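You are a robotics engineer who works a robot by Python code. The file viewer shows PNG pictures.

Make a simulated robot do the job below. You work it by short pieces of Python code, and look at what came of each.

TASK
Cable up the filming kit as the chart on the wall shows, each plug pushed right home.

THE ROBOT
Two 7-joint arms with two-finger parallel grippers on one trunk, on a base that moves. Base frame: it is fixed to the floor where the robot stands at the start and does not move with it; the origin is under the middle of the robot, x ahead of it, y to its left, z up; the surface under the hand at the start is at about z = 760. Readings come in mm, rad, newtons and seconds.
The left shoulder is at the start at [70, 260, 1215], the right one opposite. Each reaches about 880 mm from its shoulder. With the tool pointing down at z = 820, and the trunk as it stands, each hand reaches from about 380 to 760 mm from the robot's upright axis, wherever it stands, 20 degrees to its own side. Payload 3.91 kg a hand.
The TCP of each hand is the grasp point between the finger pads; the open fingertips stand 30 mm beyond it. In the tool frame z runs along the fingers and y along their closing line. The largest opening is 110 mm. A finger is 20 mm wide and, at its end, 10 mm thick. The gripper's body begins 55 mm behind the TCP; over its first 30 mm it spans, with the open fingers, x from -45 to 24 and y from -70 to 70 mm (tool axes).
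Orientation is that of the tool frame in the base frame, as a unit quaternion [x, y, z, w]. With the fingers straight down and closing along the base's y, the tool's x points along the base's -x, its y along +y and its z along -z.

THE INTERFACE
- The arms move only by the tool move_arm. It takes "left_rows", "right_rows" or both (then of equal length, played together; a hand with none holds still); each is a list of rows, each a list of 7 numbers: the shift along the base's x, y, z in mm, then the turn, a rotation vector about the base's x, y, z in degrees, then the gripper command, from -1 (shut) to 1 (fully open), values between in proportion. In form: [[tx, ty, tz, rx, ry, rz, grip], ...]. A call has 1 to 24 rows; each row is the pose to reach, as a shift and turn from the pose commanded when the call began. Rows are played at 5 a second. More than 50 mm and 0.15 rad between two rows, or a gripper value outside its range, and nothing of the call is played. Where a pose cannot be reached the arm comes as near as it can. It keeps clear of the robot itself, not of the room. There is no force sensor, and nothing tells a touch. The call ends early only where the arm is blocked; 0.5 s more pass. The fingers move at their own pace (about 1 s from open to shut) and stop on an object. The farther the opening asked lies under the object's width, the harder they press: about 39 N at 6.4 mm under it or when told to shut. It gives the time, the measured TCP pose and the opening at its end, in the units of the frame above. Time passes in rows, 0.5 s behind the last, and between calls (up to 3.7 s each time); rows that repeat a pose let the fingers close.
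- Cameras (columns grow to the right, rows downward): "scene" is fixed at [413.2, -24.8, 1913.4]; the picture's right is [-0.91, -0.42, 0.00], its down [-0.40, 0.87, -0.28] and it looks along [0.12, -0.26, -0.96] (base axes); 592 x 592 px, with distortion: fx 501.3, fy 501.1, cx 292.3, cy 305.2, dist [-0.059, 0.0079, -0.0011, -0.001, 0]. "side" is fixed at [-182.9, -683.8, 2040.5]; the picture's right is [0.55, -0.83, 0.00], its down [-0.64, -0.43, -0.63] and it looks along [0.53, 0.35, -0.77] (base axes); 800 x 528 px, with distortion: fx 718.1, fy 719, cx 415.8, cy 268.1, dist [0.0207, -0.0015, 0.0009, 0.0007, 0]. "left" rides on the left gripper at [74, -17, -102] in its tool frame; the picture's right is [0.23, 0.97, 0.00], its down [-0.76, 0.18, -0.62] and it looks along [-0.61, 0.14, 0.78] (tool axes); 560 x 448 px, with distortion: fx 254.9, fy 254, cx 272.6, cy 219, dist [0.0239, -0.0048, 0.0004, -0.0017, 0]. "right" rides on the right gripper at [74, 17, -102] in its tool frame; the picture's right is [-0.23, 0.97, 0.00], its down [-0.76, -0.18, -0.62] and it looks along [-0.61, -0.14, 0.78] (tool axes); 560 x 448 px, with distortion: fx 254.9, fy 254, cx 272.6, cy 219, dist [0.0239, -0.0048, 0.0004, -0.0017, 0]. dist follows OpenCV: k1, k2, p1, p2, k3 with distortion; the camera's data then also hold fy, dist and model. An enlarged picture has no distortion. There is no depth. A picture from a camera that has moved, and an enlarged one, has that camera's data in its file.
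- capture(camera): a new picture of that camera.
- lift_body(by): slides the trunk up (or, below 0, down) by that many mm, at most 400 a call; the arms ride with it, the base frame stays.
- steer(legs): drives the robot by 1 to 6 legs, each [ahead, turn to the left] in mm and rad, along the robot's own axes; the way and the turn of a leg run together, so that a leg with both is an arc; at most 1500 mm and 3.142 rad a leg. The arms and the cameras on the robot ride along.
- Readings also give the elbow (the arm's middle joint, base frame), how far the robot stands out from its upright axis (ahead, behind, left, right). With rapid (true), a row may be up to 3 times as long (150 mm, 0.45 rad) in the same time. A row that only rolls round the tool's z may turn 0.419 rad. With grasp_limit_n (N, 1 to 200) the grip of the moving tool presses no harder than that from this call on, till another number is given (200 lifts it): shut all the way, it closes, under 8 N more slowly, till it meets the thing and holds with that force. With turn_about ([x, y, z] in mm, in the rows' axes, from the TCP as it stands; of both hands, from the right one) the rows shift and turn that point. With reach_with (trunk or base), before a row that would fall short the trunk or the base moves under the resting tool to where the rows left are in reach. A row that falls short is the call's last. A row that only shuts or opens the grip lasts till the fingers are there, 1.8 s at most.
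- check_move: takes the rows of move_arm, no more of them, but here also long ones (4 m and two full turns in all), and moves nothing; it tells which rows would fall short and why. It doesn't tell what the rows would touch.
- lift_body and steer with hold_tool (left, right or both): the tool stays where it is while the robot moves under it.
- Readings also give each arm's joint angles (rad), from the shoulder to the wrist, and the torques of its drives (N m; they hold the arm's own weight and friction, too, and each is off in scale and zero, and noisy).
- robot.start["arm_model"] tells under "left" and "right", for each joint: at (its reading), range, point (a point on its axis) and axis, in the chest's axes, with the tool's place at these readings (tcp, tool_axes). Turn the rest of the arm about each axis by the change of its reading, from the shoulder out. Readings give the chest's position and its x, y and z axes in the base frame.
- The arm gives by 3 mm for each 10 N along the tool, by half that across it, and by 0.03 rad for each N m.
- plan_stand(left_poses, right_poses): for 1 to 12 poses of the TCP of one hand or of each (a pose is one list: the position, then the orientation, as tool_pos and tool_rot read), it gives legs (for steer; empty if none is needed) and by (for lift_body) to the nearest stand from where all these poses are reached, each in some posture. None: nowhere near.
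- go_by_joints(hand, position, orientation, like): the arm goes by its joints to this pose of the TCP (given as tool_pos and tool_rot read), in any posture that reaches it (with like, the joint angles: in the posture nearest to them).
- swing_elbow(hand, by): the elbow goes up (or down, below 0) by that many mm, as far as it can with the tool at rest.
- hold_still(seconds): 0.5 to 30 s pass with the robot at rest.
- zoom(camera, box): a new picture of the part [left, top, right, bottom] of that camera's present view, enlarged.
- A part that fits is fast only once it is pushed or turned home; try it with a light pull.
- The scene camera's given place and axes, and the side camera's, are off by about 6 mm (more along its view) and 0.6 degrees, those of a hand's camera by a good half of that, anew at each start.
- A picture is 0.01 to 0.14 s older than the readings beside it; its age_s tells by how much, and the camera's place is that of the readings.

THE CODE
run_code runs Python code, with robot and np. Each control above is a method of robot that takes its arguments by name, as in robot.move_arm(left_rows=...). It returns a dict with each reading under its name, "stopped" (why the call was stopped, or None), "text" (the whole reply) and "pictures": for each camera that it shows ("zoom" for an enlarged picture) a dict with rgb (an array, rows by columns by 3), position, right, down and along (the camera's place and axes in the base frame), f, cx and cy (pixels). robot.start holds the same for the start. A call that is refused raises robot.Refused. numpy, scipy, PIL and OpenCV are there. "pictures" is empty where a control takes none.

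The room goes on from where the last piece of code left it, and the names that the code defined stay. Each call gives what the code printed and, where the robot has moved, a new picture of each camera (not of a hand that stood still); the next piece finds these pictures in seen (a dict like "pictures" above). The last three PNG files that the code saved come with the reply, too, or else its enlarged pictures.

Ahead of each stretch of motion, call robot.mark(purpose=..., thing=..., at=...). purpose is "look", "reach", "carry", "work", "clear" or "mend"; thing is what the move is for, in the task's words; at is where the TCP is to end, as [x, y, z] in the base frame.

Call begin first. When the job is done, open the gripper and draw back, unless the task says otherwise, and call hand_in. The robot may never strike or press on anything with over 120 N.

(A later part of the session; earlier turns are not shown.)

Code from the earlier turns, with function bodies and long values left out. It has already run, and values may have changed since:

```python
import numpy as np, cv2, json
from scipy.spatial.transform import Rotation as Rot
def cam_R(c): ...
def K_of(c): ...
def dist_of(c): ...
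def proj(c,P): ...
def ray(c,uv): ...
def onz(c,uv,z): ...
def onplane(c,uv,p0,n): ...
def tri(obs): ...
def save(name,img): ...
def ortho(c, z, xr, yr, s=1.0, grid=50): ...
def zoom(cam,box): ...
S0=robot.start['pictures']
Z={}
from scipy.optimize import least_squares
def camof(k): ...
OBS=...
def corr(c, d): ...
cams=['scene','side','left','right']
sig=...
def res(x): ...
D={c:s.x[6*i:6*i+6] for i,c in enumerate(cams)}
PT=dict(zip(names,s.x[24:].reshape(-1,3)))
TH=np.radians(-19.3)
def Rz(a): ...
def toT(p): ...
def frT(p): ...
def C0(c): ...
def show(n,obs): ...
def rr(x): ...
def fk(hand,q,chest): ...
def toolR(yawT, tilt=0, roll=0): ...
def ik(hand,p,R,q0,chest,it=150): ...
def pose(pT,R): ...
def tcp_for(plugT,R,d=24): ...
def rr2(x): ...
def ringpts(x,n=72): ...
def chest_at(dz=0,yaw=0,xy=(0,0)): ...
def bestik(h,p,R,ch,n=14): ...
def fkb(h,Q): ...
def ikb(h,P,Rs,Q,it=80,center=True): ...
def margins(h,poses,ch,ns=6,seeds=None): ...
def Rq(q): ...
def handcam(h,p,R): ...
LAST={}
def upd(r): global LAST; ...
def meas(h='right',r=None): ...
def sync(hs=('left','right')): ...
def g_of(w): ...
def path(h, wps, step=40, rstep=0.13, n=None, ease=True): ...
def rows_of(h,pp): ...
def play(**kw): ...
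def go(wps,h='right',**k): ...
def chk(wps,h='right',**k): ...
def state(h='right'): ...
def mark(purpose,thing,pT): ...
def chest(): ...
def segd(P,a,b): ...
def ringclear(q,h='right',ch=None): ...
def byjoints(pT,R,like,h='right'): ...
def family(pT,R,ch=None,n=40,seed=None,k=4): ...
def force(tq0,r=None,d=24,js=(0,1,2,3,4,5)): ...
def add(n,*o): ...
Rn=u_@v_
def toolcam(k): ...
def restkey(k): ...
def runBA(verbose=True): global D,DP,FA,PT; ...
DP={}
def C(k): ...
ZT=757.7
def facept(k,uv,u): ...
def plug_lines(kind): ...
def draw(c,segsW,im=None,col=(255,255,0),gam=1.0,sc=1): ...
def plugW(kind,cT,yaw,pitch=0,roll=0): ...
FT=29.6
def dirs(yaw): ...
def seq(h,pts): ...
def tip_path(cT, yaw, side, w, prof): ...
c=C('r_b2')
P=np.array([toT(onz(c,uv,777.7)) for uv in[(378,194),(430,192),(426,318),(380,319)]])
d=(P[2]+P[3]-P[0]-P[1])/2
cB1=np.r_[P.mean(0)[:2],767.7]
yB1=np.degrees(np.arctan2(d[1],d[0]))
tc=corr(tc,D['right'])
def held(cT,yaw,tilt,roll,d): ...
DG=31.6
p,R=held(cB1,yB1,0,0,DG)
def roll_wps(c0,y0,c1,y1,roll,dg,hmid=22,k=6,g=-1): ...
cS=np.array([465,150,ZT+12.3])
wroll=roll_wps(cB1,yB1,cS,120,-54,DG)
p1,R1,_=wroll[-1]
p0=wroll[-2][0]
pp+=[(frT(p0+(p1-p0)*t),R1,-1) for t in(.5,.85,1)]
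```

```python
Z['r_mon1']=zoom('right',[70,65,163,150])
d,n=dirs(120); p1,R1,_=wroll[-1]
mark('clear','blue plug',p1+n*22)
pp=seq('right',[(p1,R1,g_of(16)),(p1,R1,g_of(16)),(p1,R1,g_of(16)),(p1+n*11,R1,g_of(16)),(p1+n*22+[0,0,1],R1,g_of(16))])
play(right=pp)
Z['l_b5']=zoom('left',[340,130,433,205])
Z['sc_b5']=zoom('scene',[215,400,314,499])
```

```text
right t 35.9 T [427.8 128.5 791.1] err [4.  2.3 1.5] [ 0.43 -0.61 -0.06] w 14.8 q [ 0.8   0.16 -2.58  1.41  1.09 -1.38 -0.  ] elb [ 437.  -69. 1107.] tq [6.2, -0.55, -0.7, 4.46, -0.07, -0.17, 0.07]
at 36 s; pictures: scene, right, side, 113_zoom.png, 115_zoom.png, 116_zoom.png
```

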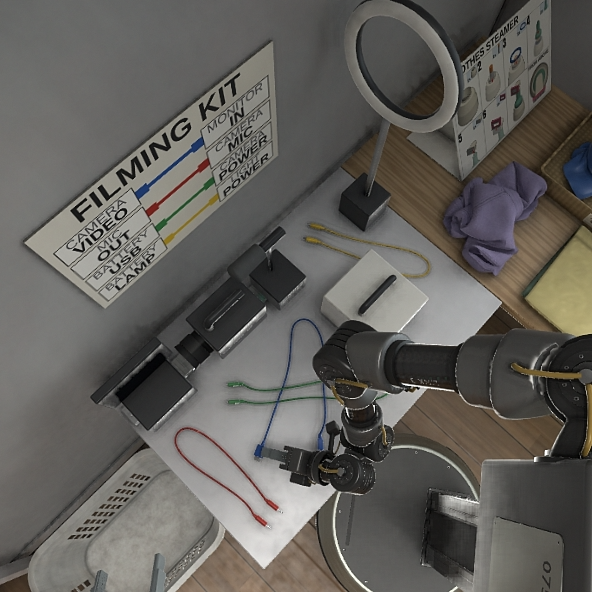

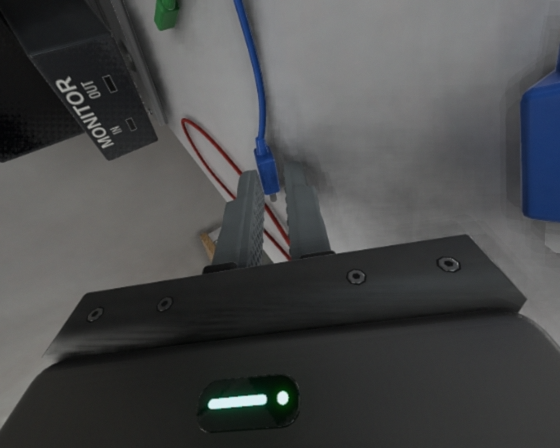

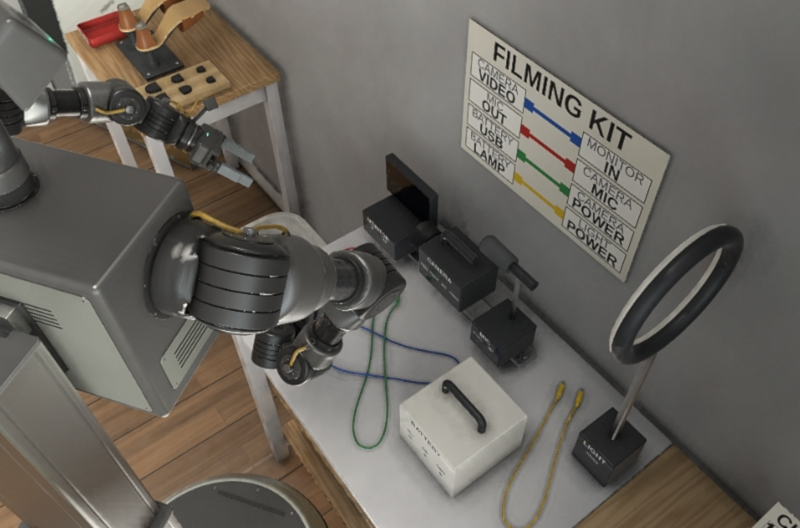

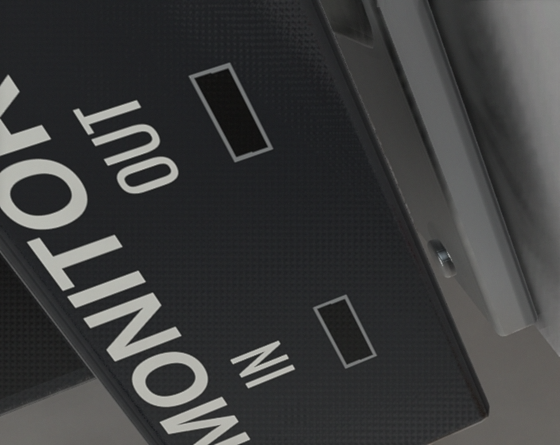

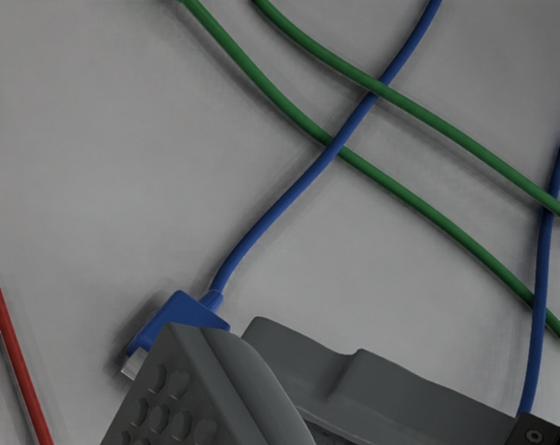

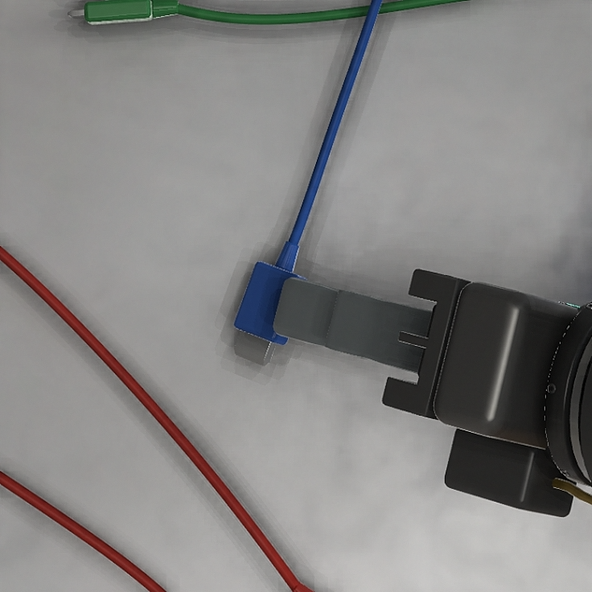

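```python
Z['r_b5']=zoom('right',[220,135,313,210])
def fitplug(kind,obs,x0):
    # obs: (key, model point, uv)
    def rs(x):
        R=Rot.from_euler('ZYX',[x[3],-x[4],x[5]],degrees=True).as_matrix()
        return np.concatenate([proj(C(k),frT(R@np.array(m,float)+x[:3]))[0]-uv for k,m,uv in obs])
    s=least_squares(rs,x0); print(np.round(s.x,1),np.round(s.fun,1)); return s.x
ims=[]
for roll in(90-54,20,0):
    hz=10*np.sin(np.radians(roll))+5.5*np.cos(np.radians(roll))-(.7 if roll else 0)
    cc=toT(onz(C('sc_b5'),(272,303),ZT+hz))
    sg=plugW('blue',cc,120,0,roll)
    ims.append(np.hstack([draw(C('r_b5'),sg)[:,120:440],draw(C('l_b5'),sg)[:,40:360]])[100:])
save('o1.png',np.vstack(ims))
```

```text
at 36 s; pictures: o1.png
```

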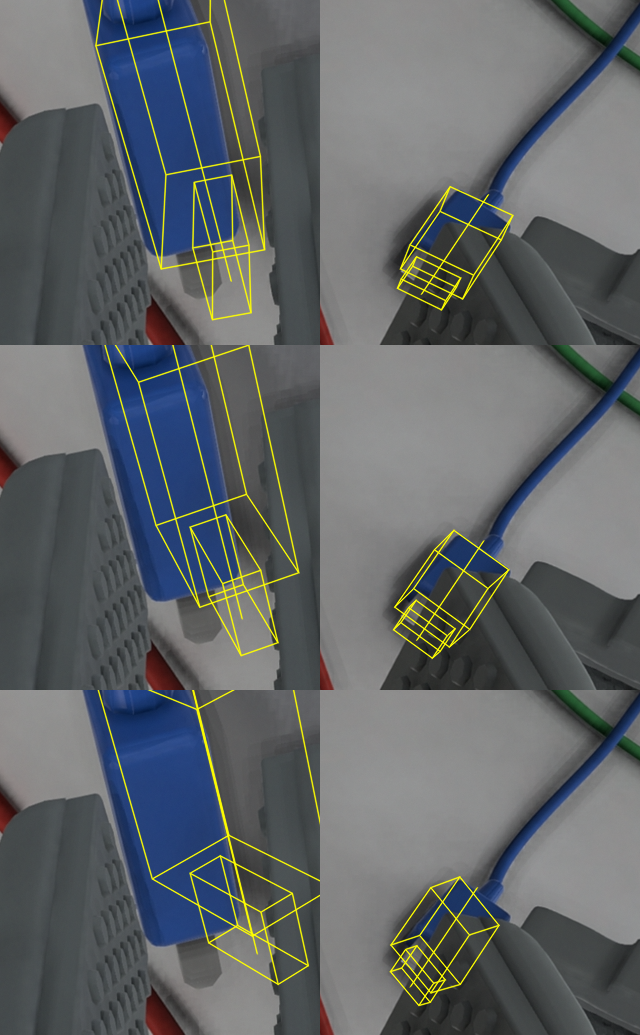

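```python
from scipy.spatial import ConvexHull
DIM={'blue':(26,20,11,10,14,4.5),'green':(25,15,9,7,8.4,2.6),'red':(27,11,11,14,3.5,3.5),'yellow':(26,12,12,10,5.5,5.5)}
def rbox(x0,x1,w,t,r):
    S=np.array([[a,b,c] for a in(0,.5,.866,1) for b in(0,.5,.866,1) for c in(0,.5,.866,1) if abs(a*a+b*b+c*c-1)<.01]+[[.577]*3])
    o=[]
    for sx in(-1,1):
        for sy in(-1,1):
            for sz in(-1,1): o.append((np.array([(x1-x0)/2-r,w/2-r,t/2-r])+r*S)*[sx,sy,sz]+[(x0+x1)/2,0,0])
    return np.vstack(o)
def cyl(x,r,n=20): a=np.linspace(0,2*np.pi,n,endpoint=False); return np.stack([0*a+x,r*np.cos(a),r*np.sin(a)],1)
def parts(kind,dim=None):
    L,W,T,tl,tw,tt=dim or DIM[kind]
    if kind in('red','yellow'):
        body=np.vstack([cyl(-L/2,W/2-.7),cyl(-L/2+.7,W/2),cyl(L/2-.7,W/2),cyl(L/2,W/2-.7)]); tip=np.vstack([cyl(L/2,tw/2),cyl(L/2+tl-2,tw/2),cyl(L/2+tl,tw/4)])
    else:
        body=rbox(-L/2,L/2,W,T,1.7)
        tip=np.array([[x,a*(tw/2-k),b*(tt/2-min(k,tt/4))] for x,k in((L/2,0),(L/2+tl-2,0),(L/2+tl,1.2)) for a in(-1,1) for b in(-1,1)])
    boot=np.vstack([cyl(-L/2,3.9),cyl(-L/2-9,2.8)])
    return [body,boot,tip]
def poseR(x): return Rot.from_euler('ZYX',[x[3],-x[4],x[5]],degrees=True).as_matrix()
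def hull2(c,PW):
    q=proj(c,PW); return q[ConvexHull(q).vertices]
def outl(c,kind,x,dim=None): return [hull2(c,frT(p@poseR(x).T+x[:3])) for p in parts(kind,dim)]
def drawh(c,hs,im=None,col=(255,255,0),gam=1.,sc=1):
    if im is None:
        im=(255*(c['rgb']/255.)**gam).astype(np.uint8)
        if sc!=1: im=cv2.resize(im,None,fx=sc,fy=sc,interpolation=cv2.INTER_CUBIC)
    for h in hs: cv2.polylines(im,[(((h+.5)*sc-.5)*16).astype(np.int32)],True,col,1,cv2.LINE_AA,4)
    return im
def cmask(rgb,kind):
    f=cv2.GaussianBlur(rgb.astype(np.float32),(0,0),.8); r,g,b=f[...,0],f[...,1],f[...,2]; s=r+g+b+15
    return {'blue':(b-r)/s>.13,'green':(g-(r+b)/2)/s>.12,'red':(r-g)/s>.17,'yellow':((r+g)/2-b)/s>.16}[kind]
def finger_parts(p,R,w):
    o=[]
    for s in(-1,1):
        o.append(np.array([[x,s*(w/2+y),z] for x in(-10,10) for y in(-.8,10) for z in(FT,5)])@R.T+p)
        o.append(np.array([[x,s*(w/2+y),z] for x in(-11,11) for y in(-.8,16) for z in(8,-55)])@R.T+p)
    return o
def sdf_poly(h,Q):
    # signed distance to convex polygon (ccw), max over edges
    e=np.roll(h,-1,0)-h; n=np.stack([e[:,1],-e[:,0]],1); n/=np.linalg.norm(n,axis=1)[:,None]+1e-9
    return (Q@n.T-(h*n).sum(1)).max(1)
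def fitsil(kind,keys,x0,prior=None,excl=None,rounds=(5,2.5,1.2),dim=None,verbose=True,fitdim=False):
    # fit colour-edge pixels to the outline of body+boot; excl: {key:[polygons]} to ignore
    x=np.array(x0,float); dim0=np.array(dim or DIM[kind],float); dd=np.zeros(3)
    E={}
    for k in keys:
        m=cmask(Z[k]['rgb'],kind).astype(np.uint8); cs,_=cv2.findContours(m,cv2.RETR_LIST,cv2.CHAIN_APPROX_NONE)
        Q=np.vstack([c[:,0] for c in cs if len(c)>30]).astype(float); H,W_=m.shape
        Q=Q[(Q[:,0]>1)&(Q[:,1]>1)&(Q[:,0]<W_-2)&(Q[:,1]<H-2)]
        for poly in (excl or {}).get(k,[]): Q=Q[[cv2.pointPolygonTest(np.array(poly,np.float32),(float(a),float(b)),True)<-3 for a,b in Q]]
        E[k]=Q
    def dist(x,k,Q,dd):
        c=C(k); hs=outl(c,kind,x,list(dim0+np.r_[dd,0,0,0]))[:2]
        return (np.minimum(sdf_poly(hs[0],Q),sdf_poly(hs[1],Q))+.5)*np.linalg.norm(frT(x[:3])-c['position'])/c['f']
    ps=np.array(prior if prior is not None else [20,20,20,30,30,60],float)
    for th in rounds:
        S={}
        for k in keys:
            c=C(k); a,b=proj(c,frT(np.array([[-dim0[0]/2-7.5,0,0],[0,0,0]])@poseR(x).T+x[:3]))
            Q=E[k]; Q=Q[(np.abs(dist(x,k,Q,dd))<th)&((Q-a)@(b-a)>0)]; S[k]=Q[::max(1,len(Q)//150)]
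        def rs(y):
            d_=y[6:] if fitdim else dd
            return np.concatenate([dist(y[:6],k,S[k],d_)/.25 for k in keys if len(S[k])]+[(y[:6]-x0)/ps*3,y[6:]/1.5])
        s=least_squares(rs,np.r_[x,dd] if fitdim else x,loss='cauchy',f_scale=th*1.2,diff_step=None,x_scale=1.0); x=s.x[:6]
        if fitdim: dd=s.x[6:]
    if verbose: print(kind,np.round(x,2),'dim',np.round(dim0[:3]+dd,2),{k:(len(S[k]),round(float(np.median(np.abs(dist(x,k,S[k],dd)))),2)) for k in keys if len(S[k])})
    return x
def crop(im,c,pT,r=150,sc=1):
    u,v=(proj(c,frT(pT))[0]*sc).astype(int); im=np.pad(im,((r,r),(r,r),(0,0))); u=np.clip(u,0,im.shape[1]-2*r); v=np.clip(v,0,im.shape[0]-2*r); return im[v:v+2*r,u:u+2*r]
def showfit(kind,keys,x,name='o1.png',r=220,gam=.8):
    o=[]
    for k in keys:
        c=C(k); sc=max(1,int(round(7*np.linalg.norm(frT(x[:3])-c['position'])/c['f'])))
        o.append(crop(drawh(c,outl(c,kind,x),gam=gam,sc=sc),c,x[:3],r,sc))
    save(name,np.hstack(o))
xs=fitsil('blue',['r_b1z','l_blue','side_plugs','sc_blue'],[402.8,74,767.8,136,0,90],fitdim=True,rounds=(2,1))
xs2=fitsil('blue',['r_b1z','l_blue','l_blue1','sc_blue'],[375.8,44.4,767.8,136,0,90],fitdim=True,rounds=(2,1))
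cc=toT(onz(C('sc_b5'),(272,303),768))
ex={'sc_b5':[[(283,277),(272,332),(340,350),(345,290)]],'l_b5':[[(172,322),(90,445),(320,445),(255,350),(225,330)]]}
x=fitsil('blue',['r_b5','l_b5','sc_b5'],[*cc,120,0,36],excl=ex)
showfit('blue',['r_b5','l_b5','sc_b5'],x)
tp,Rt=meas(); B=(frT(parts('blue')[0]@poseR(x).T+x[:3])-tp)@Rt
print('lowest z',(parts('blue')[0]@poseR(x).T+x[:3])[:,2].min(),'tool-frame range',B.min(0),B.max(0))
```

```text
blue [402.4   74.41 767.78 136.93  -0.54  90.52] dim [25.32 19.35 10.69] {'r_b1z': (156, 0.1), 'l_blue': (262, 0.34), 'side_plugs': (253, 0.27), 'sc_blue': (205, 0.21)}
blue [375.43  44.77 767.36 137.19   0.02  91.49] dim [25.57 19.92 10.44] {'r_b1z': (156, 0.53), 'l_blue': (271, 0.1), 'l_blue1': (148, 0.15), 'sc_blue': (208, 0.12)}
blue [461.19 148.17 769.24 114.47  -1.02  30.65] dim [26. 20. 11.] {'r_b5': (173, 0.26), 'l_b5': (112, 0.27), 'sc_b5': (183, 0.29)}
lowest z 759.8398078237863 tool-frame range [-14.159 -11.107  33.044] [13.485  2.035 55.521]
at 36 s; pictures: o1.png
```

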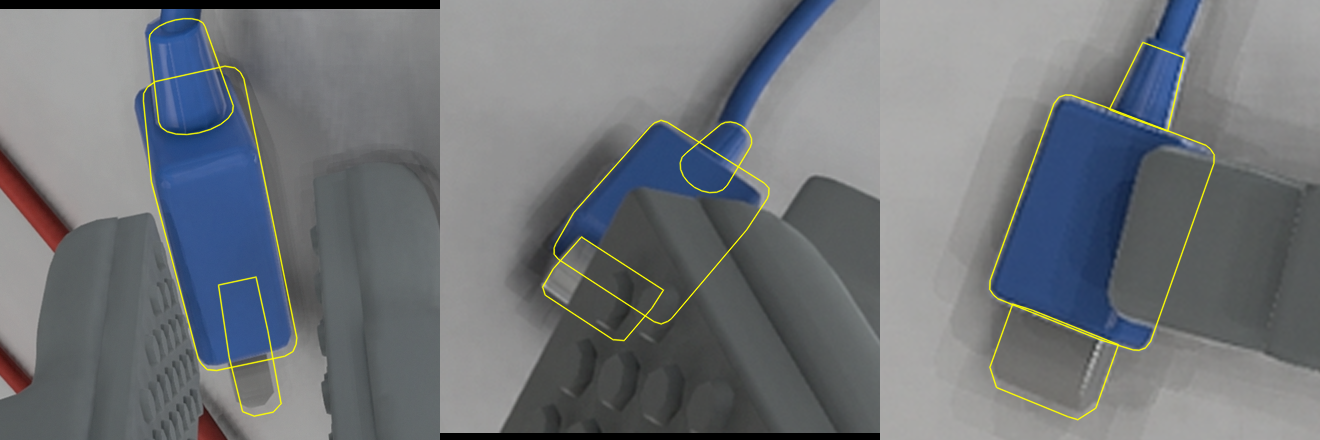

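```python
add('monIN',('r_mon1',(344.5,331))); add('monOUT',('r_mon1',(231.5,112)))
xB=x.copy(); yw=115.; d,n=dirs(yw); cP=np.r_[xB[:2],0]+n*2
def tipat(cT,h,R): return tcp_for(np.r_[cT[0],cT[1],ZT+h],R,FT)
w=[]
for t,off,h in((0.9,20,24),(.65,14,31),(.35,7,33),(0,0,30)):
    R=toolR(yw+5*t,0,-54*t); w.append((tipat(cP+n*off,h,R),R,-1 if t<.7 else g_of(15)))
R=toolR(yw)
pp=path('right',w,step=14,rstep=.11)+seq('right',[(tipat(cP,h,R),R,-1) for h in(24,19,15,12,9.7,9.7)])
print(robot.check_move(right_rows=rows_of('right',pp))['text'])
mark('work','blue plug',tipat(cP,9.7,R))
play(right=pp)
Z['r_b6']=zoom('right',[220,120,330,208])
Z['l_b6']=zoom('left',[340,130,433,205])
```

```text
every row is in reach
right t 39.2 T [458.  146.9 802.5] err [-1.4 -0.4  5.5] [-0.17  0.19  0.05] w 0.2 q [ 0.24 -0.04 -0.18  1.32 -0.7  -1.56 -0.52] elb [ 291.  -94. 1027.] tq [11.43, -2.24, -0.66, 4.38, 0.06, 0.31, 0.04]
at 39 s; pictures: scene, right, side, 121_zoom.png, 122_zoom.png
```

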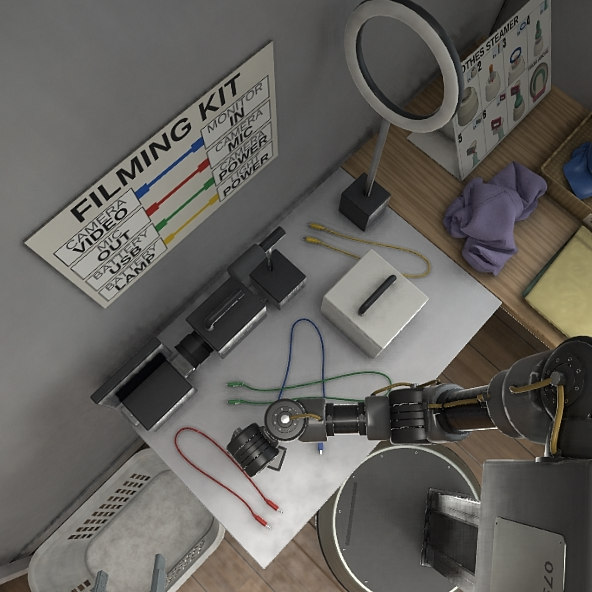

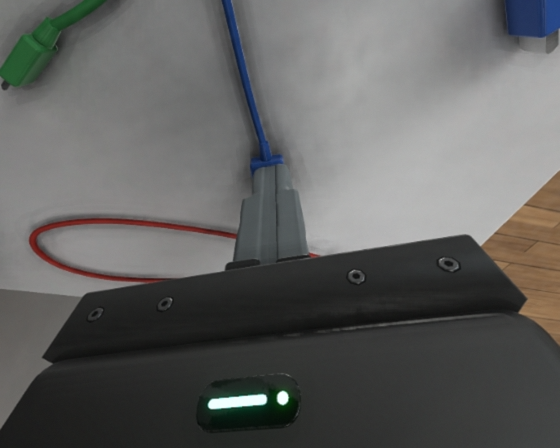

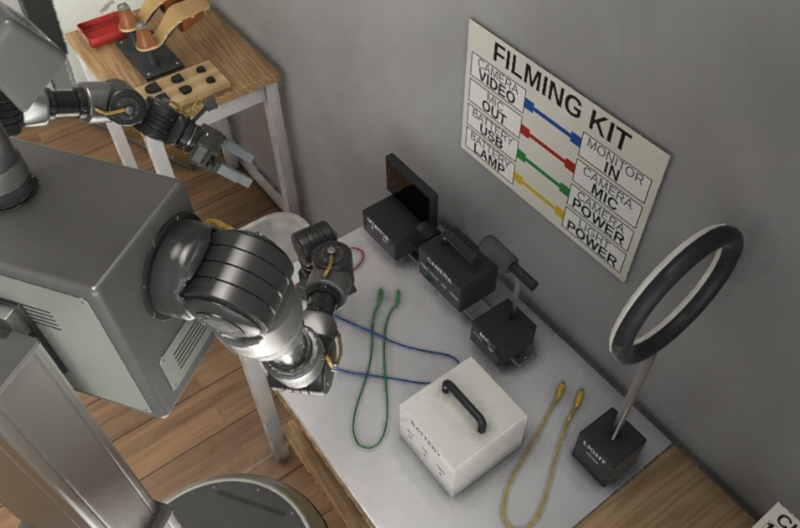

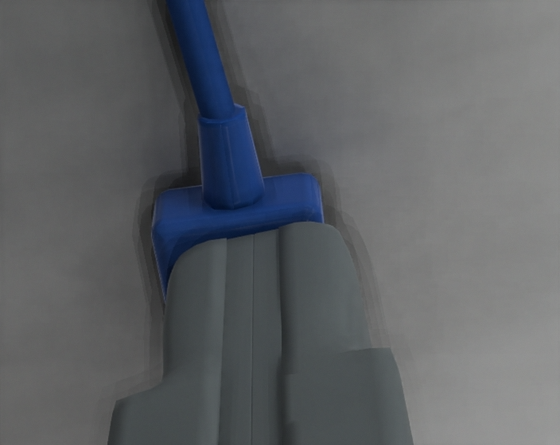

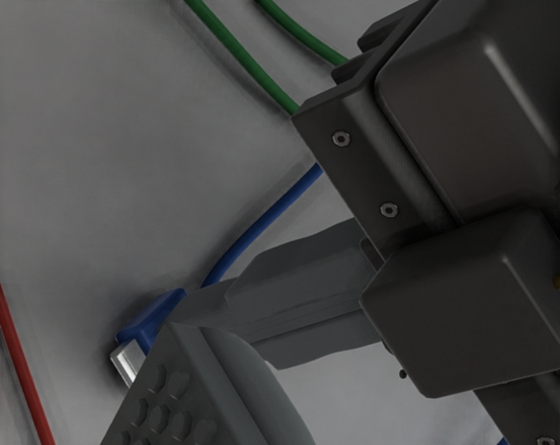

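```python
ex={'r_b6':[[(172,268),(190,245),(290,222),(330,222),(350,260),(380,445),(150,445)]],'l_b6':[[(172,322),(90,445),(320,445),(255,350),(230,280),(186,290)]]}
x=fitsil('blue',['r_b6','l_b6'],[*xB[:2],765,115,0,12],excl=ex)
showfit('blue',['r_b6','l_b6'],x)
tp,Rt=meas(); PB=parts('blue')[0]@poseR(x).T+x[:3]; B=(frT(PB)-tp)@Rt
print('z range',PB[:,2].min(),PB[:,2].max(),'tool-frame range',B.min(0),B.max(0))
print(LAST['text'])
```

```text
blue [460.45 149.68 764.17 110.17  -4.34  -0.57] dim [26. 20. 11.] {'r_b6': (164, 0.09), 'l_b6': (83, 0.12)}
z range 757.7493621542566 770.5922783016518 tool-frame range [-15.399 -14.533  31.873] [12.406  7.379 44.751]
time_s: 39.2
left_tool_pos: [581.4, 279.9, 974.7]
left_tool_rot: [0.844, -0.304, 0.339, 0.284]
left_gripper_width: 109.9
left_joint angles: [1.14, 0.515, -1.618, 1.166, -0.471, 0.358, -1.868]
left_joint torques: [23.44, 1.8, 7.71, 1.09, 1.27, 0.42, 0.06]
left_elbow: [259.0, 503.2, 1243.5]
right_tool_pos: [480.8, -12.7, 802.5]
right_tool_rot: [0.742, -0.671, -0.001, 0.002]
right_gripper_width: 0.2
right_joint angles: [0.236, -0.037, -0.185, 1.318, -0.702, -1.557, -0.522]
right_joint torques: [11.43, -2.24, -0.66, 4.38, 0.06, 0.31, 0.04]
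right_elbow: [243.7, -184.5, 1027.3]
right joints allow a turn about the tool's z of: [3.316, -4.538]
trunk travel left (down, up): [-896.0, 44.0]
robot x, y, heading: [2.5, -0.2, 0.262]
stands out: [700.0, 284.0, 491.0, 323.0]
chest position: [-1.3, -0.2, 1386.7]
chest axes: [[0.9657, 0.2596, 0.0013], [-0.2596, 0.9657, -0.0002], [-0.0013, -0.0001, 1.0]]
at 39 s; pictures: o1.png
```

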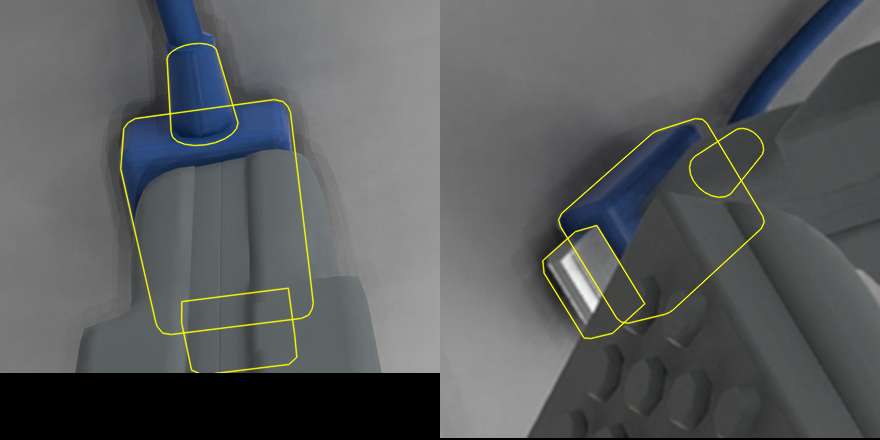

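```python
xB=x.copy(); tq_press=np.array(LAST['right_joint torques'])
R=toolR(111,8); p=tipat(xB[:3],30,R)
mark('reach','blue plug',p)
go([(tipat(cP,20,toolR(115)),toolR(115),-1),(p,R,g_of(36))],step=10,rstep=.08)
print(force(tq_press))
r=upd(robot.swing_elbow(hand='right',by=150)); state()
Z['r_b7']=zoom('right',[220,105,330,193])
Z['l_b7']=zoom('left',[340,130,433,205])
```

```text
right t 40.5 T [460.7 145.4 815.4] err [-1.2 -0.4 -1.6] [-0.03  0.63  0.13] w 35.6 q [ 0.18 -0.13  0.07  1.41 -0.78 -1.57 -0.61] elb [ 258.  -81. 1025.] tq [14.0, -2.69, -2.24, 6.41, 0.06, 0.22, 0.09]
[-0.9 -1.   8.1]
right t 43.3 T [461.  145.6 815.2] err [-1.  -0.2 -1.8] [0.07 0.59 0.04] w 35.6 q [ 0.86  0.39 -1.45  1.35 -1.08 -0.51  0.97] elb [ 496. -114. 1153.] tq [20.06, 1.16, 4.81, 3.11, 0.2, 0.23, 0.03]
at 43 s; pictures: scene, right, side, 126_zoom.png, 127_zoom.png
```

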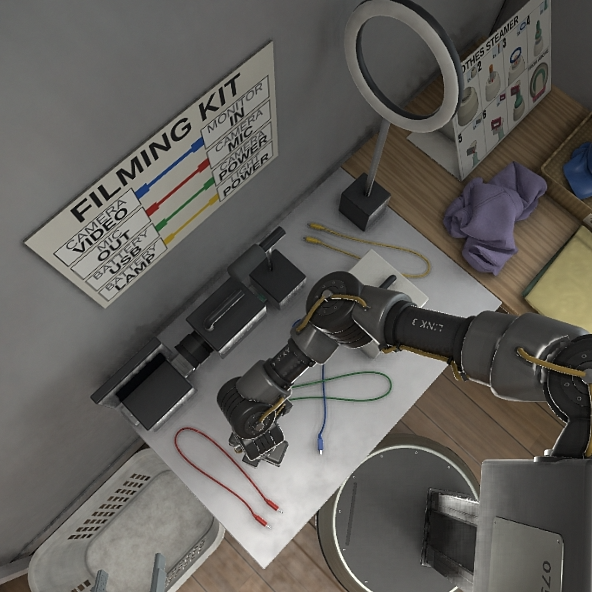

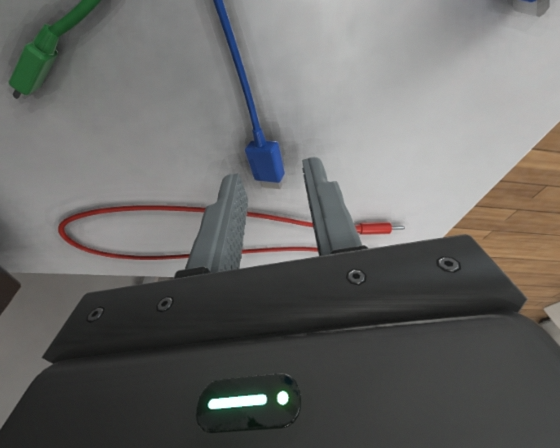

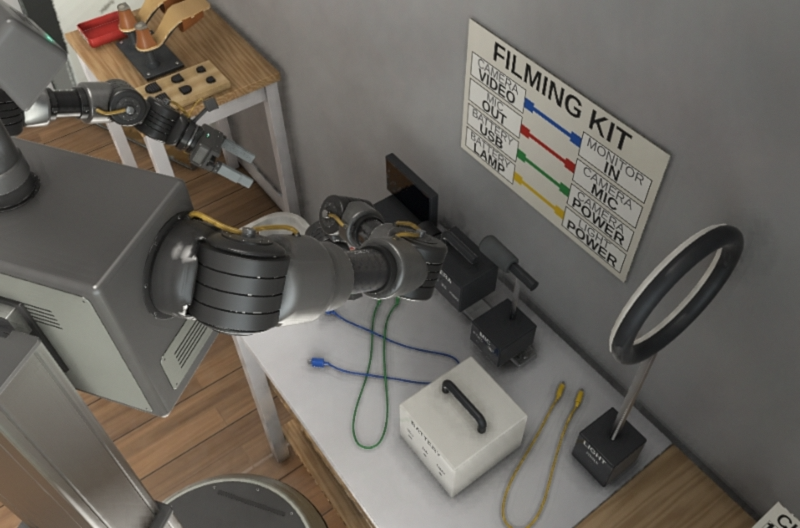

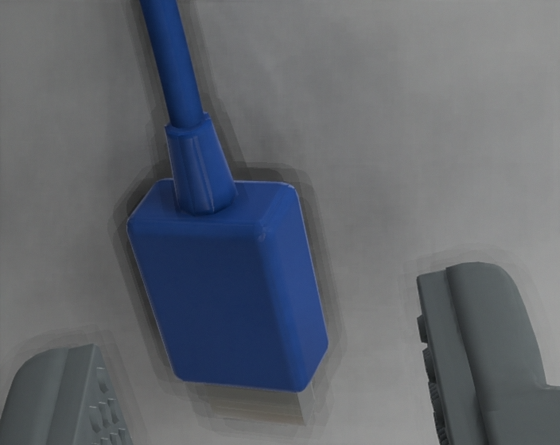

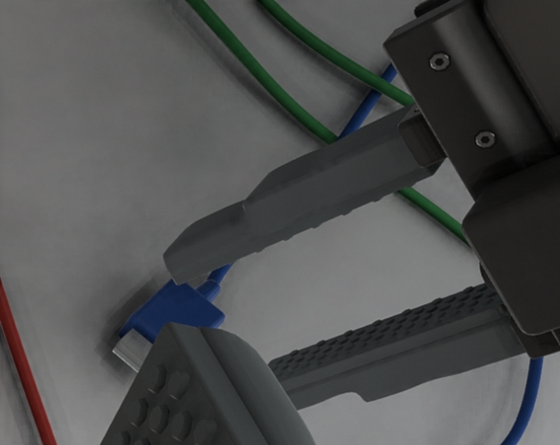

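```python
DIM['blue']=(25.7,19.8,10.7,10,14,4.5)
ex={'l_b7':[[(172,322),(90,445),(320,445),(255,350),(225,328)],[(160,255),(172,285),(200,290),(250,255),(245,200)]]}
x=fitsil('blue',['r_b7','l_b7'],[*xB[:2],767,112,0,25],excl=ex)
PB=parts('blue')[0]@poseR(x).T+x[:3]; print('z range',PB[:,2].min(),PB[:,2].max())
showfit('blue',['r_b7','l_b7'],x)
def fing_segs(p,R,w):
    o=[]
    for s in(-1,1):
        c=[[-10,s*w/2,-30],[-10,s*w/2,FT],[10,s*w/2,FT],[10,s*w/2,-30]]
        o+=[[c[i],c[i+1]] for i in range(3)]+[[[xx,s*w/2,FT],[xx,s*(w/2+10),FT]] for xx in(-10,10)]+[[[xx,s*(w/2+10),8],[xx,s*(w/2+10),FT]] for xx in(-10,10)]
    return np.array(o,float)@R.T+p
tp,Rt=meas()
a=draw(C('l_b7'),fing_segs(tp,Rt,35.6),gam=.7)
b=draw(C('l_b6'),fing_segs(np.array([480.8,-12.7,802.5]),Rq([0.742,-0.671,-0.001,0.002]),.2),gam=.7)
save('o2.png',np.hstack([a,b]))
```

```text
blue [464.63 149.24 766.47 109.96  -0.48  26.31] dim [25.7 19.8 10.7] {'r_b7': (169, 0.08), 'l_b7': (88, 0.09)}
z range 757.7711399979362 775.1621204257397
at 43 s; pictures: o1.png, o2.png
```

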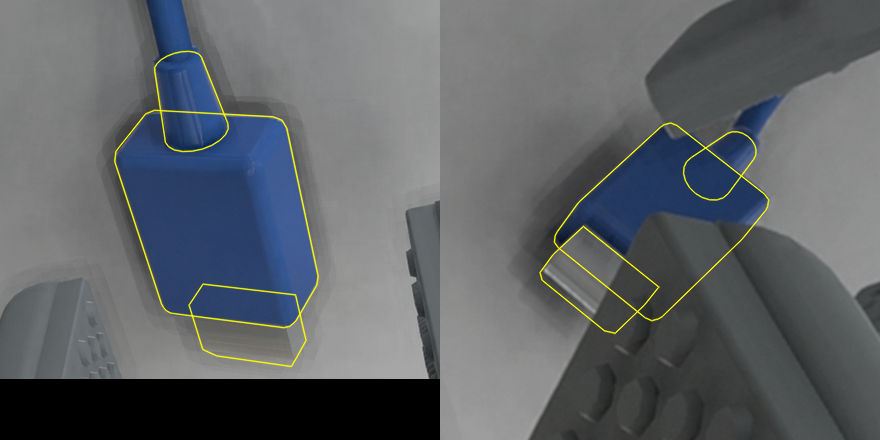

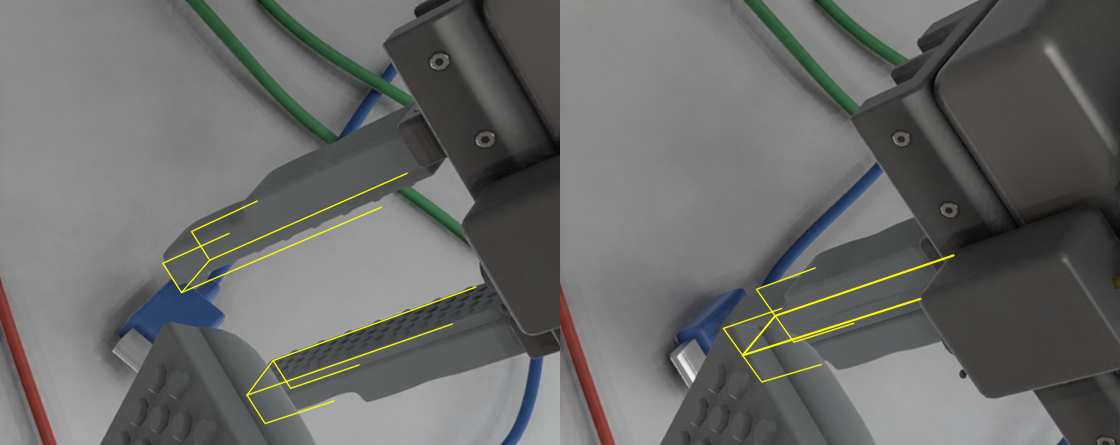

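```python
xB=x.copy()
sd=[np.array(LAST['right_joint angles']),np.array([1.2,.45,-1.6,1.4,-1.2,-.5,2.8]),np.array([.9,.3,-1.0,1.2,-1.1,-1.,2.3])]
for dz in(130,170,210):
    ch=chest_at(dz,.262); out=[]
    for nm,p in(('VID',[636,46,859]),('VIDpre',[605,46,862]),('POW',[620,13,859]),('MIC',[620,-20,859]),('mon',[636,242,809])):
        ps=[(frT(tcp_for(p,toolR(0,t))),toolR(0,t)) for t in(0,5,10,15,20)]
        m,Q,_=margins('right',ps,ch,seeds=sd); print(dz,nm,np.round(m,2),np.round(Q[2],2))
for roll in(0,13,26):
    R=toolR(110,10,roll); print('roll',roll); family(tcp_for(xB[:3],R,27),R,seed=LAST['right_joint angles'],k=3)
```

```text
130 VID [0.18 0.15 0.12 0.1  0.09] [ 1.12  0.64 -1.49  1.43 -1.27 -0.49  2.88]
130 VIDpre [ 0.08  0.04  0.   -1.   -1.  ] [ 1.09  0.65 -1.47  1.55 -1.34 -0.54  3.  ]
130 POW [0.14 0.11 0.07 0.05 0.03] [ 1.09  0.73 -1.49  1.57 -1.28 -0.52  2.93]
130 MIC [0.16 0.12 0.1  0.07 0.06] [ 1.08  0.82 -1.51  1.63 -1.24 -0.52  2.91]
130 mon [-0.04  0.05  0.09  0.16  0.26] [ 0.86  0.01 -0.52  0.59 -0.71 -1.19  1.66]
170 VID [0.29 0.27 0.26 0.24 0.23] [ 1.    0.61 -1.39  1.32 -1.21 -0.56  2.74]
170 VIDpre [0.19 0.16 0.15 0.15 0.13] [ 0.97  0.62 -1.37  1.44 -1.27 -0.62  2.85]
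170 POW [0.24 0.22 0.22 0.22 0.22] [ 0.96  0.7  -1.38  1.46 -1.22 -0.59  2.79]
170 MIC [0.26 0.24 0.23 0.25 0.26] [ 0.94  0.78 -1.39  1.52 -1.19 -0.58  2.77]
170 mon [-1.   -0.32 -0.02  0.05  0.11] [ 0.81 -0.07 -0.41  0.48 -0.26 -1.14  1.19]
210 VID [0.35 0.34 0.34 0.36 0.44] [ 0.9   0.57 -1.3   1.19 -1.12 -0.61  2.58]
210 VIDpre [0.3  0.29 0.28 0.28 0.37] [ 0.85  0.58 -1.25  1.32 -1.19 -0.69  2.67]
210 POW [0.35 0.34 0.34 0.35 0.4 ] [ 0.85  0.66 -1.29  1.33 -1.13 -0.64  2.63]
210 MIC [0.37 0.36 0.37 0.39 0.44] [ 0.83  0.74 -1.31  1.4  -1.1  -0.62  2.62]
210 mon [-1.  -1.  -1.  -1.  -0.2] [ 0.92 -0.17 -0.3   0.06 -0.   -0.87  0.92]
roll 0
    ([399.0, -132.0, 1063.0], 0.26, 313.0, [0.45, 0.25, -0.62, 1.21, -1.21, -0.96, 0.39])
    ([484.0, -123.0, 1134.0], 0.46, 269.0, [0.78, 0.39, -1.39, 1.27, -1.0, -0.52, 0.85])
    ([522.0, -78.0, 1202.0], 0.56, 290.0, [1.08, 0.34, -2.01, 1.34, -0.71, -0.26, 1.19])
roll 13
    ([359.0, -61.0, 1059.0], 0.17, 366.0, [0.45, -0.02, 0.07, 0.89, -1.3, -1.4, -0.07])
    ([492.0, -76.0, 1159.0], 0.37, 303.0, [0.91, 0.29, -1.52, 1.0, -1.09, -0.15, 0.85])
    ([518.0, -35.0, 1224.0], 0.34, 321.0, [1.17, 0.23, -2.23, 1.14, -0.65, 0.19, 1.29])
roll 26
    ([466.0, 7.0, 1179.0], 0.03, 359.0, [1.02, 0.07, -1.96, 0.53, -1.07, 0.49, 0.83])
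    ([470.0, 4.0, 1182.0], 0.08, 357.0, [1.04, 0.08, -2.0, 0.58, -1.03, 0.52, 0.88])
    ([492.0, 2.0, 1211.0], 0.17, 350.0, [1.15, 0.1, -2.39, 0.82, -0.61, 0.66, 1.3])
at 43 s; pictures: none, as the robot has not moved
```

```python
def level_grip(x,tilt,back=2.5,w0=30,h0=8.,h1=1.2,roll0=None,pre=True,name='blue plug'):
    yw=x[3]; d,n=dirs(yw); c=np.r_[x[:2],0]-d*back
    r0=np.clip(x[5]*.5,-14,14) if roll0 is None else roll0
    R0=toolR(yw,tilt,r0); R1=toolR(yw,tilt,0)
    p0=tipat(c,h0,R0); p1=tipat(c,h1,R1)
    mark('reach',name,p0)
    pp=path('right',[(toT(frT(p0)-R0[:,2]*12),R0,g_of(w0))],step=14,rstep=.09)+seq('right',[(toT(frT(p0)-R0[:,2]*s),R0,g_of(w0)) for s in(6,2,0)])
    play(right=pp)
    go([(p0,R0,-1)],n=1,grasp_limit_n=4)
    mark('work',name,p1)
    go([(p1,R1,-1)],n=4)
    return p1,R1
p1,R1=level_grip(xB,5)
Z['r_b8']=zoom('right',[220,120,330,208])
Z['l_b8']=zoom('left',[340,130,433,205])
```

```text
right t 44.9 T [473.2 145.7 796. ] err [ 0.6 -1.1  1.6] [-0.06  0.39  0.17] w 29.9 q [ 0.91  0.24 -1.46  0.92 -1.2  -0.23  0.82] elb [ 485.  -56. 1156.] tq [20.02, -0.73, 3.2, 3.04, 0.07, 0.64, 0.06]
right t 47.5 T [472.6 146.6 794.2] err [-0.1 -0.1 -0.2] [0.25 0.49 0.14] w 19.4 q [ 0.9   0.24 -1.46  0.92 -1.2  -0.22  0.82] elb [ 482.  -59. 1158.] tq [22.44, -0.32, 3.42, 2.14, -0.16, 0.32, 0.08]
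right t 48.8 T [467.1 143.8 791.5] err [ 0.8 -0.7  3.1] [-0.07  0.28  0.25] w 19.5 q [ 0.84  0.34 -1.48  1.22 -1.06 -0.51  0.93] elb [ 487.  -99. 1146.] tq [17.91, 0.88, 3.12, 2.75, 0.23, 0.21, 0.1]
at 49 s; pictures: scene, right, side, 132_zoom.png, 133_zoom.png
```

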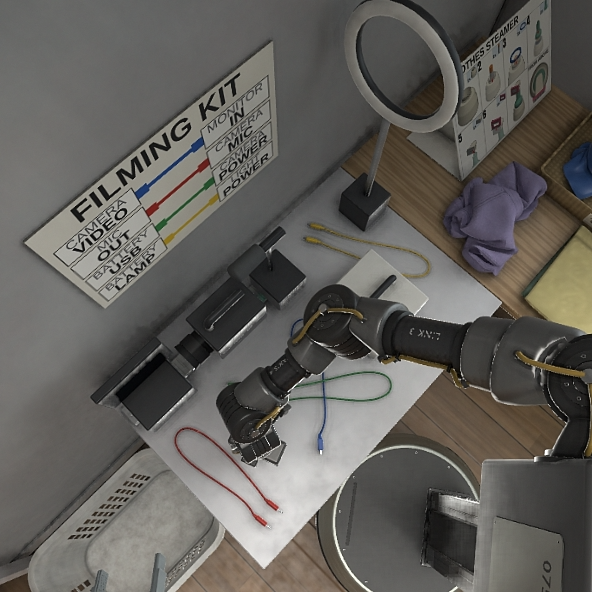

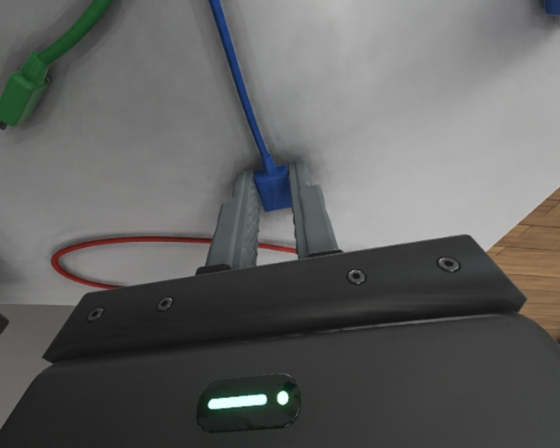

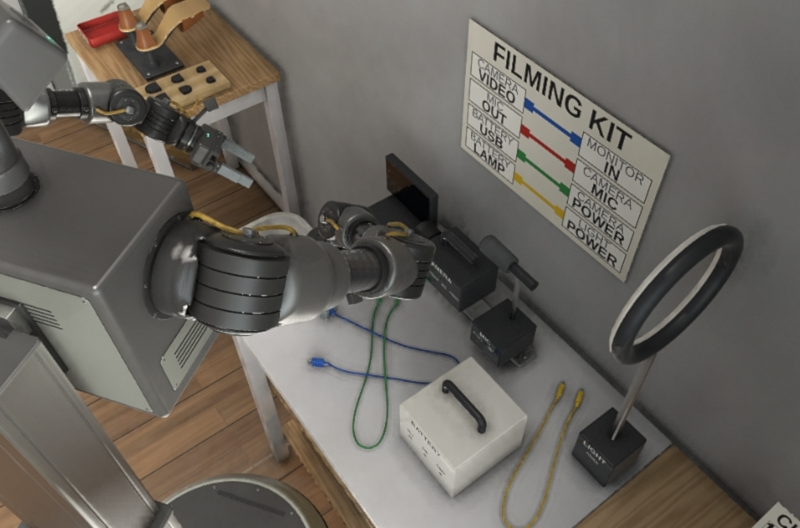

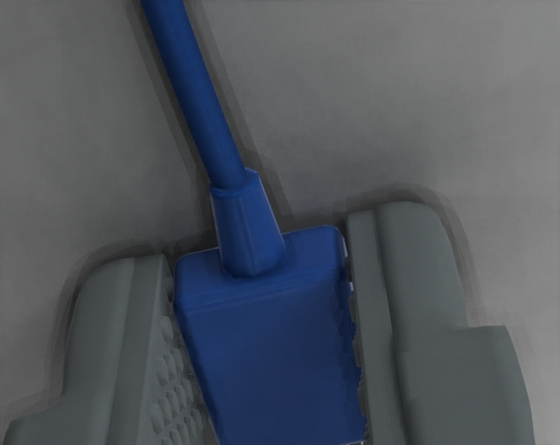

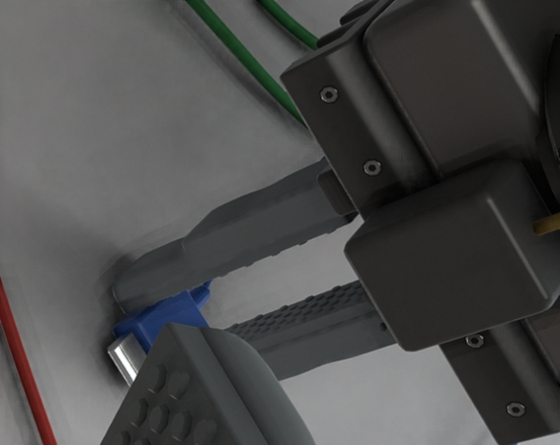

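```python
pT8=meas()
go([(p1+[0,0,2.5],R1,-1)],n=1,grasp_limit_n=200)
Z['r_b9']=zoom('right',[222,135,322,215])
def C(k):
    if k.startswith('T:'):
        c=toolcam(k[2:]); c=corr(c,D['right']); R=Rz(TH)@np.diag([-1.,1,-1])
        o=dict(c); o['position']=R@c['position']; o['right'],o['down'],o['along']=cam_R(c)@R.T; return o
    return corr(Z[k],D[camof(k)]+DP.get(restkey(k),0))
# 'T:' keys: frame in which the tool sits at the origin, vertical, yaw 0  (u=-x_tool, v=y_tool, z=-z_tool)
def inhand(kind,k,x0,prior,excl=None,**kw):
    Z['T:'+k]=Z[k]
    x=fitsil(kind,['T:'+k],x0,prior=prior,excl={'T:'+k:excl or []},**kw); showfit(kind,['T:'+k],x,r=260); return x
xh=inhand('blue','r_b9',[4.6,0,-26,0,-5,0],[10,10,10,10,10,10])
```

```text
right t 49.7 T [467.5 143.4 790.6] err [ 1.1 -1.1 -0.3] [0.19 0.03 0.23] w 18.9 q [ 0.84  0.34 -1.48  1.23 -1.05 -0.52  0.93] elb [ 489. -101. 1143.] tq [18.26, 0.78, 3.43, 3.03, -0.18, 0.13, 0.1]
blue [  7.47  -1.3  -33.09  -0.76   1.77  -2.8 ] dim [25.7 19.8 10.7] {'T:r_b9': (158, 0.15)}
at 50 s; pictures: scene, side, o1.png
```

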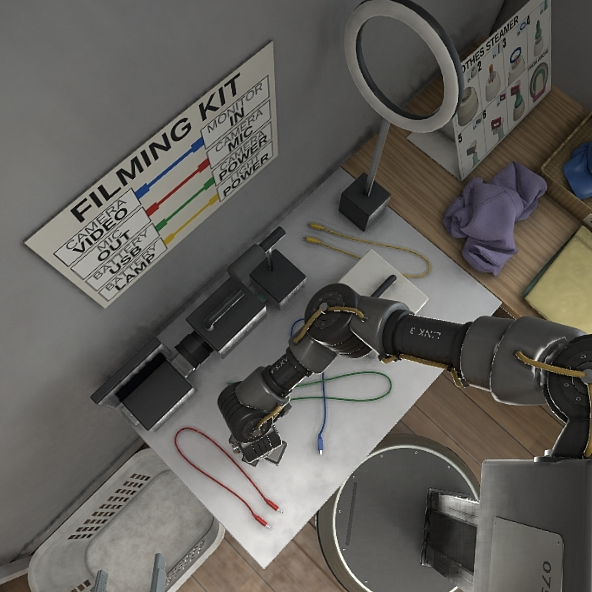

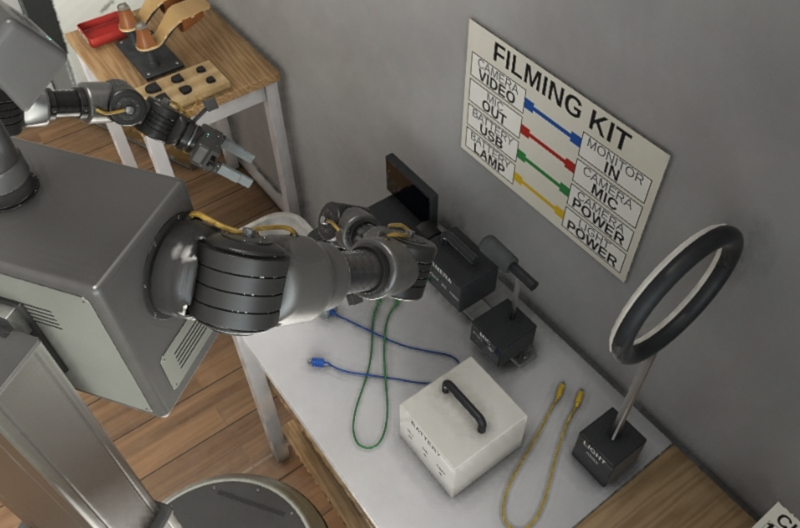

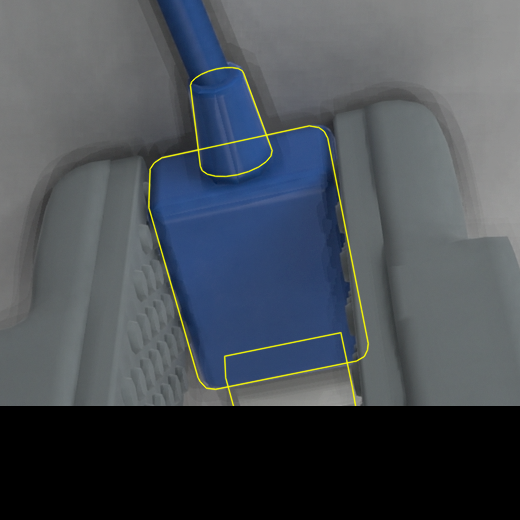

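```python
FOB=[('r_f50',(102,132),1,-25.1),('r_f50',(139,228),-1,-25.1),('r_f50',(428,64),1,25.1),('r_mic',(311,83),1,54.9),('r_mic',(312,184),-1,54.9),('r_light',(42,338),1,-54.9),('r_fing0',(260,58),1,0),
('r_b7',(95,345),1,-17.8),('r_b7',(417,276),1,17.8),('r_b2',(158,239),1,-22.05),('r_b2',(193,340),-1,-22.05),('r_b2',(444,178),1,22.05),('r_b8',(163,254),1,-9.75),('r_b8',(348,213),1,9.75)]
ZPRI={'B1b':769.75,'B2b':769.75,'R2t':765.4,'R1t':765.4,'R2b':765.4,'R1b':765.4,'Y1b':766,'Y2b':766}
def runBA(verbose=True):
    global D,PT,DP,FA
    names=[n for n in OBS if len({restkey(k) for k,_ in OBS[n]})>1]
    rests=sorted({restkey(k) for n in names for k,_ in OBS[n] if camof(k) in('left','right')})
    P0=np.array([PT[n] if n in PT else tri([(C(k),np.array(uv,float)) for k,uv in OBS[n]])[0] for n in names])
    byk={}
    for i,n in enumerate(names):
        for k,uv in OBS[n]:
            mm=1.0 if n[:4] in('batT','batB','monT','camT','micT','ligT') else (.45 if n[0] in 'BGYR' else .1)
            byk.setdefault(k,[]).append((i,uv,np.hypot(.8,mm*Z[k]['f']/np.linalg.norm(P0[i]-Z[k]['position']))))
    byk={k:(np.array([a[0] for a in v]),np.array([a[1] for a in v],float),np.array([a[2] for a in v])) for k,v in byk.items()}
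    nr=len(rests); ps=np.array([.8,.8,.8,.0015,.0015,.0015]); N0=27
    zi=[names.index(n) for n in ZPRI]; zv=np.array(list(ZPRI.values()))
    def unpack(x): return {c:x[6*i:6*i+6] for i,c in enumerate(cams)},{r:x[N0+6*i:N0+6+6*i] for i,r in enumerate(rests)},x[N0+6*nr:].reshape(-1,3)
    def fres(D,a): return [proj(corr(toolcam(k),D['right']),[sx*a[0],y+np.sign(y)*a[2],a[1]])[0]-uv for k,uv,sx,y in FOB]
    def res(x):
        D,DP,P=unpack(x); r=[]
        for k,(I,UV,S) in byk.items():
            r.append(((proj(corr(Z[k],D[camof(k)]+DP.get(restkey(k),0)),P[I])-UV)/S[:,None]).ravel())
        r.append(np.ravel(fres(D,x[24:27]))/2); r.append([(x[24]-9.5)/1,(x[25]-29.5)/.8,(x[26]-.5)/1]); r.append((P[zi,2]-zv)/1.0)
        for c in cams: r.append(D[c]/sig[c])
        for a in rests: r.append(DP[a]/ps)
        return np.concatenate(r)
    x0=np.r_[np.concatenate([D[c] for c in cams]),9.5,29.7,.5,np.concatenate([DP.get(a,np.zeros(6)) for a in rests]),P0.ravel()]
    xs=np.r_[np.tile([1,1,1,.002,.002,.002],4),1,1,1,np.tile([1,1,1,.002,.002,.002],nr),np.ones(P0.size)]
    s=least_squares(res,x0,x_scale=xs,loss='soft_l1',f_scale=2)
    D,DPn,P=unpack(s.x); DP.update(DPn); PT.update(zip(names,P)); FA=s.x[24:27]
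    cov=np.linalg.inv(s.jac.T@s.jac)
    if verbose:
        print('rms',np.sqrt(np.mean(s.fun**2)),'finger',FA); print(D); print('sd right',np.sqrt(np.diag(cov))[18:24])
        for a in rests: print(a[0],np.round(toT(a[1:])),np.round(DP[a][:3],1),np.round(DP[a][3:]*1000,1))
        print(np.round(fres(D,FA),1).tolist())
        for i,n in enumerate(names):
            if n[:3] in('mon','cam','mic','lig','B1b','R2t','Y2b') and n[3:4]!='T': print(n,np.round(toT(PT[n]),1),np.round([np.linalg.norm(proj(C(k),PT[n])[0]-uv) for k,uv in OBS[n]],1))
runBA(); ZT=760.; FT=30.
```

```text
rms 0.5341438587527164 finger [ 9.922 29.529  0.969]
{'scene': array([ 1.38 , -3.928, -6.126, -0.011, -0.001, -0.   ]), 'side': array([ 0.948,  2.387, -1.114, -0.004, -0.004, -0.002]), 'left': array([-1.705,  0.952, -1.538, -0.001, -0.003, -0.004]), 'right': array([-0.822, -0.382, -3.217,  0.005, -0.003,  0.003])}
sd right [0.269 0.51  0.682 0.002 0.002 0.001]
left [ 248.   11. 1202.] [-0.7  0.1 -0.2] [-0.8  0.5  0.6]
left [ 454.  514. 1086.] [0.5 0.  0.1] [ 0.6 -1.  -1.1]
right [ 465. -369. 1294.] [ 0.  -0.1 -0.2] [ 0.3  0.1 -0.5]
right [ 479. -323. 1193.] [ 0.  -0.2 -0.3] [-0.6 -0.2  0.2]
right [ 488. -332. 1093.] [0.1 0.2 0.2] [ 0.2 -0.1  0. ]
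right [400.  26. 836.] [0.4 0.4 0.8] [ 0.6 -0.5 -0.1]
right [442.  11. 976.] [-0.3  0.1 -0.1] [0.2 0.1 0.2]
right [ 623. -331.  952.] [-0.1  0.3  0.2] [ 0.3 -0.  -0. ]
[[-0.6, -0.6], [0.7, 2.9], [-0.1, -0.7], [0.8, -1.6], [-1.2, -3.2], [-1.1, 0.3], [1.5, 0.8], [1.0, -1.4], [0.5, 0.5], [-1.8, -0.4], [0.4, -1.2], [1.0, 0.3], [0.1, 0.0], [-1.5, 2.7]]
monIN [651.8 241.1 811.6] [0.4 0.7 0.1 0.4]
monOUT [651.6 191.1 811.5] [1.2 1.6 0.4 0.3 0.5]
camVID [651.1  45.1 861.9] [0.4 0.8 1.  0.9 0.2]
camPOW [651.1  12.2 861.6] [0.7 0.3 0.6 0.3 1.1]
camMIC [651.  -20.8 861.8] [0.5 0.3 0.1 0.2]
camPH [650.9 -53.9 861.8] [0.1 0.4 0.2 0.2]
micOUT [ 650.5 -174.1  812. ] [0.6 0.2 0.4 0.3]
lightP [ 648.8 -453.9  801.6] [0.2 0.3]
B1b [418.9  58.3 769.9] [0.1 1.8 0.8 1.  2.1]
Y2b [ 728.8 -348.7  766.1] [0.5 2.3 2.9 0.7 0.6]
R2t [334.4 206.4 764.9] [1.2 0.8 0.3 0.5 1.1]
micPH [ 650.6 -133.9  812. ] [0.1 0.3 0.4]
at 50 s; pictures: none, as the robot has not moved
```

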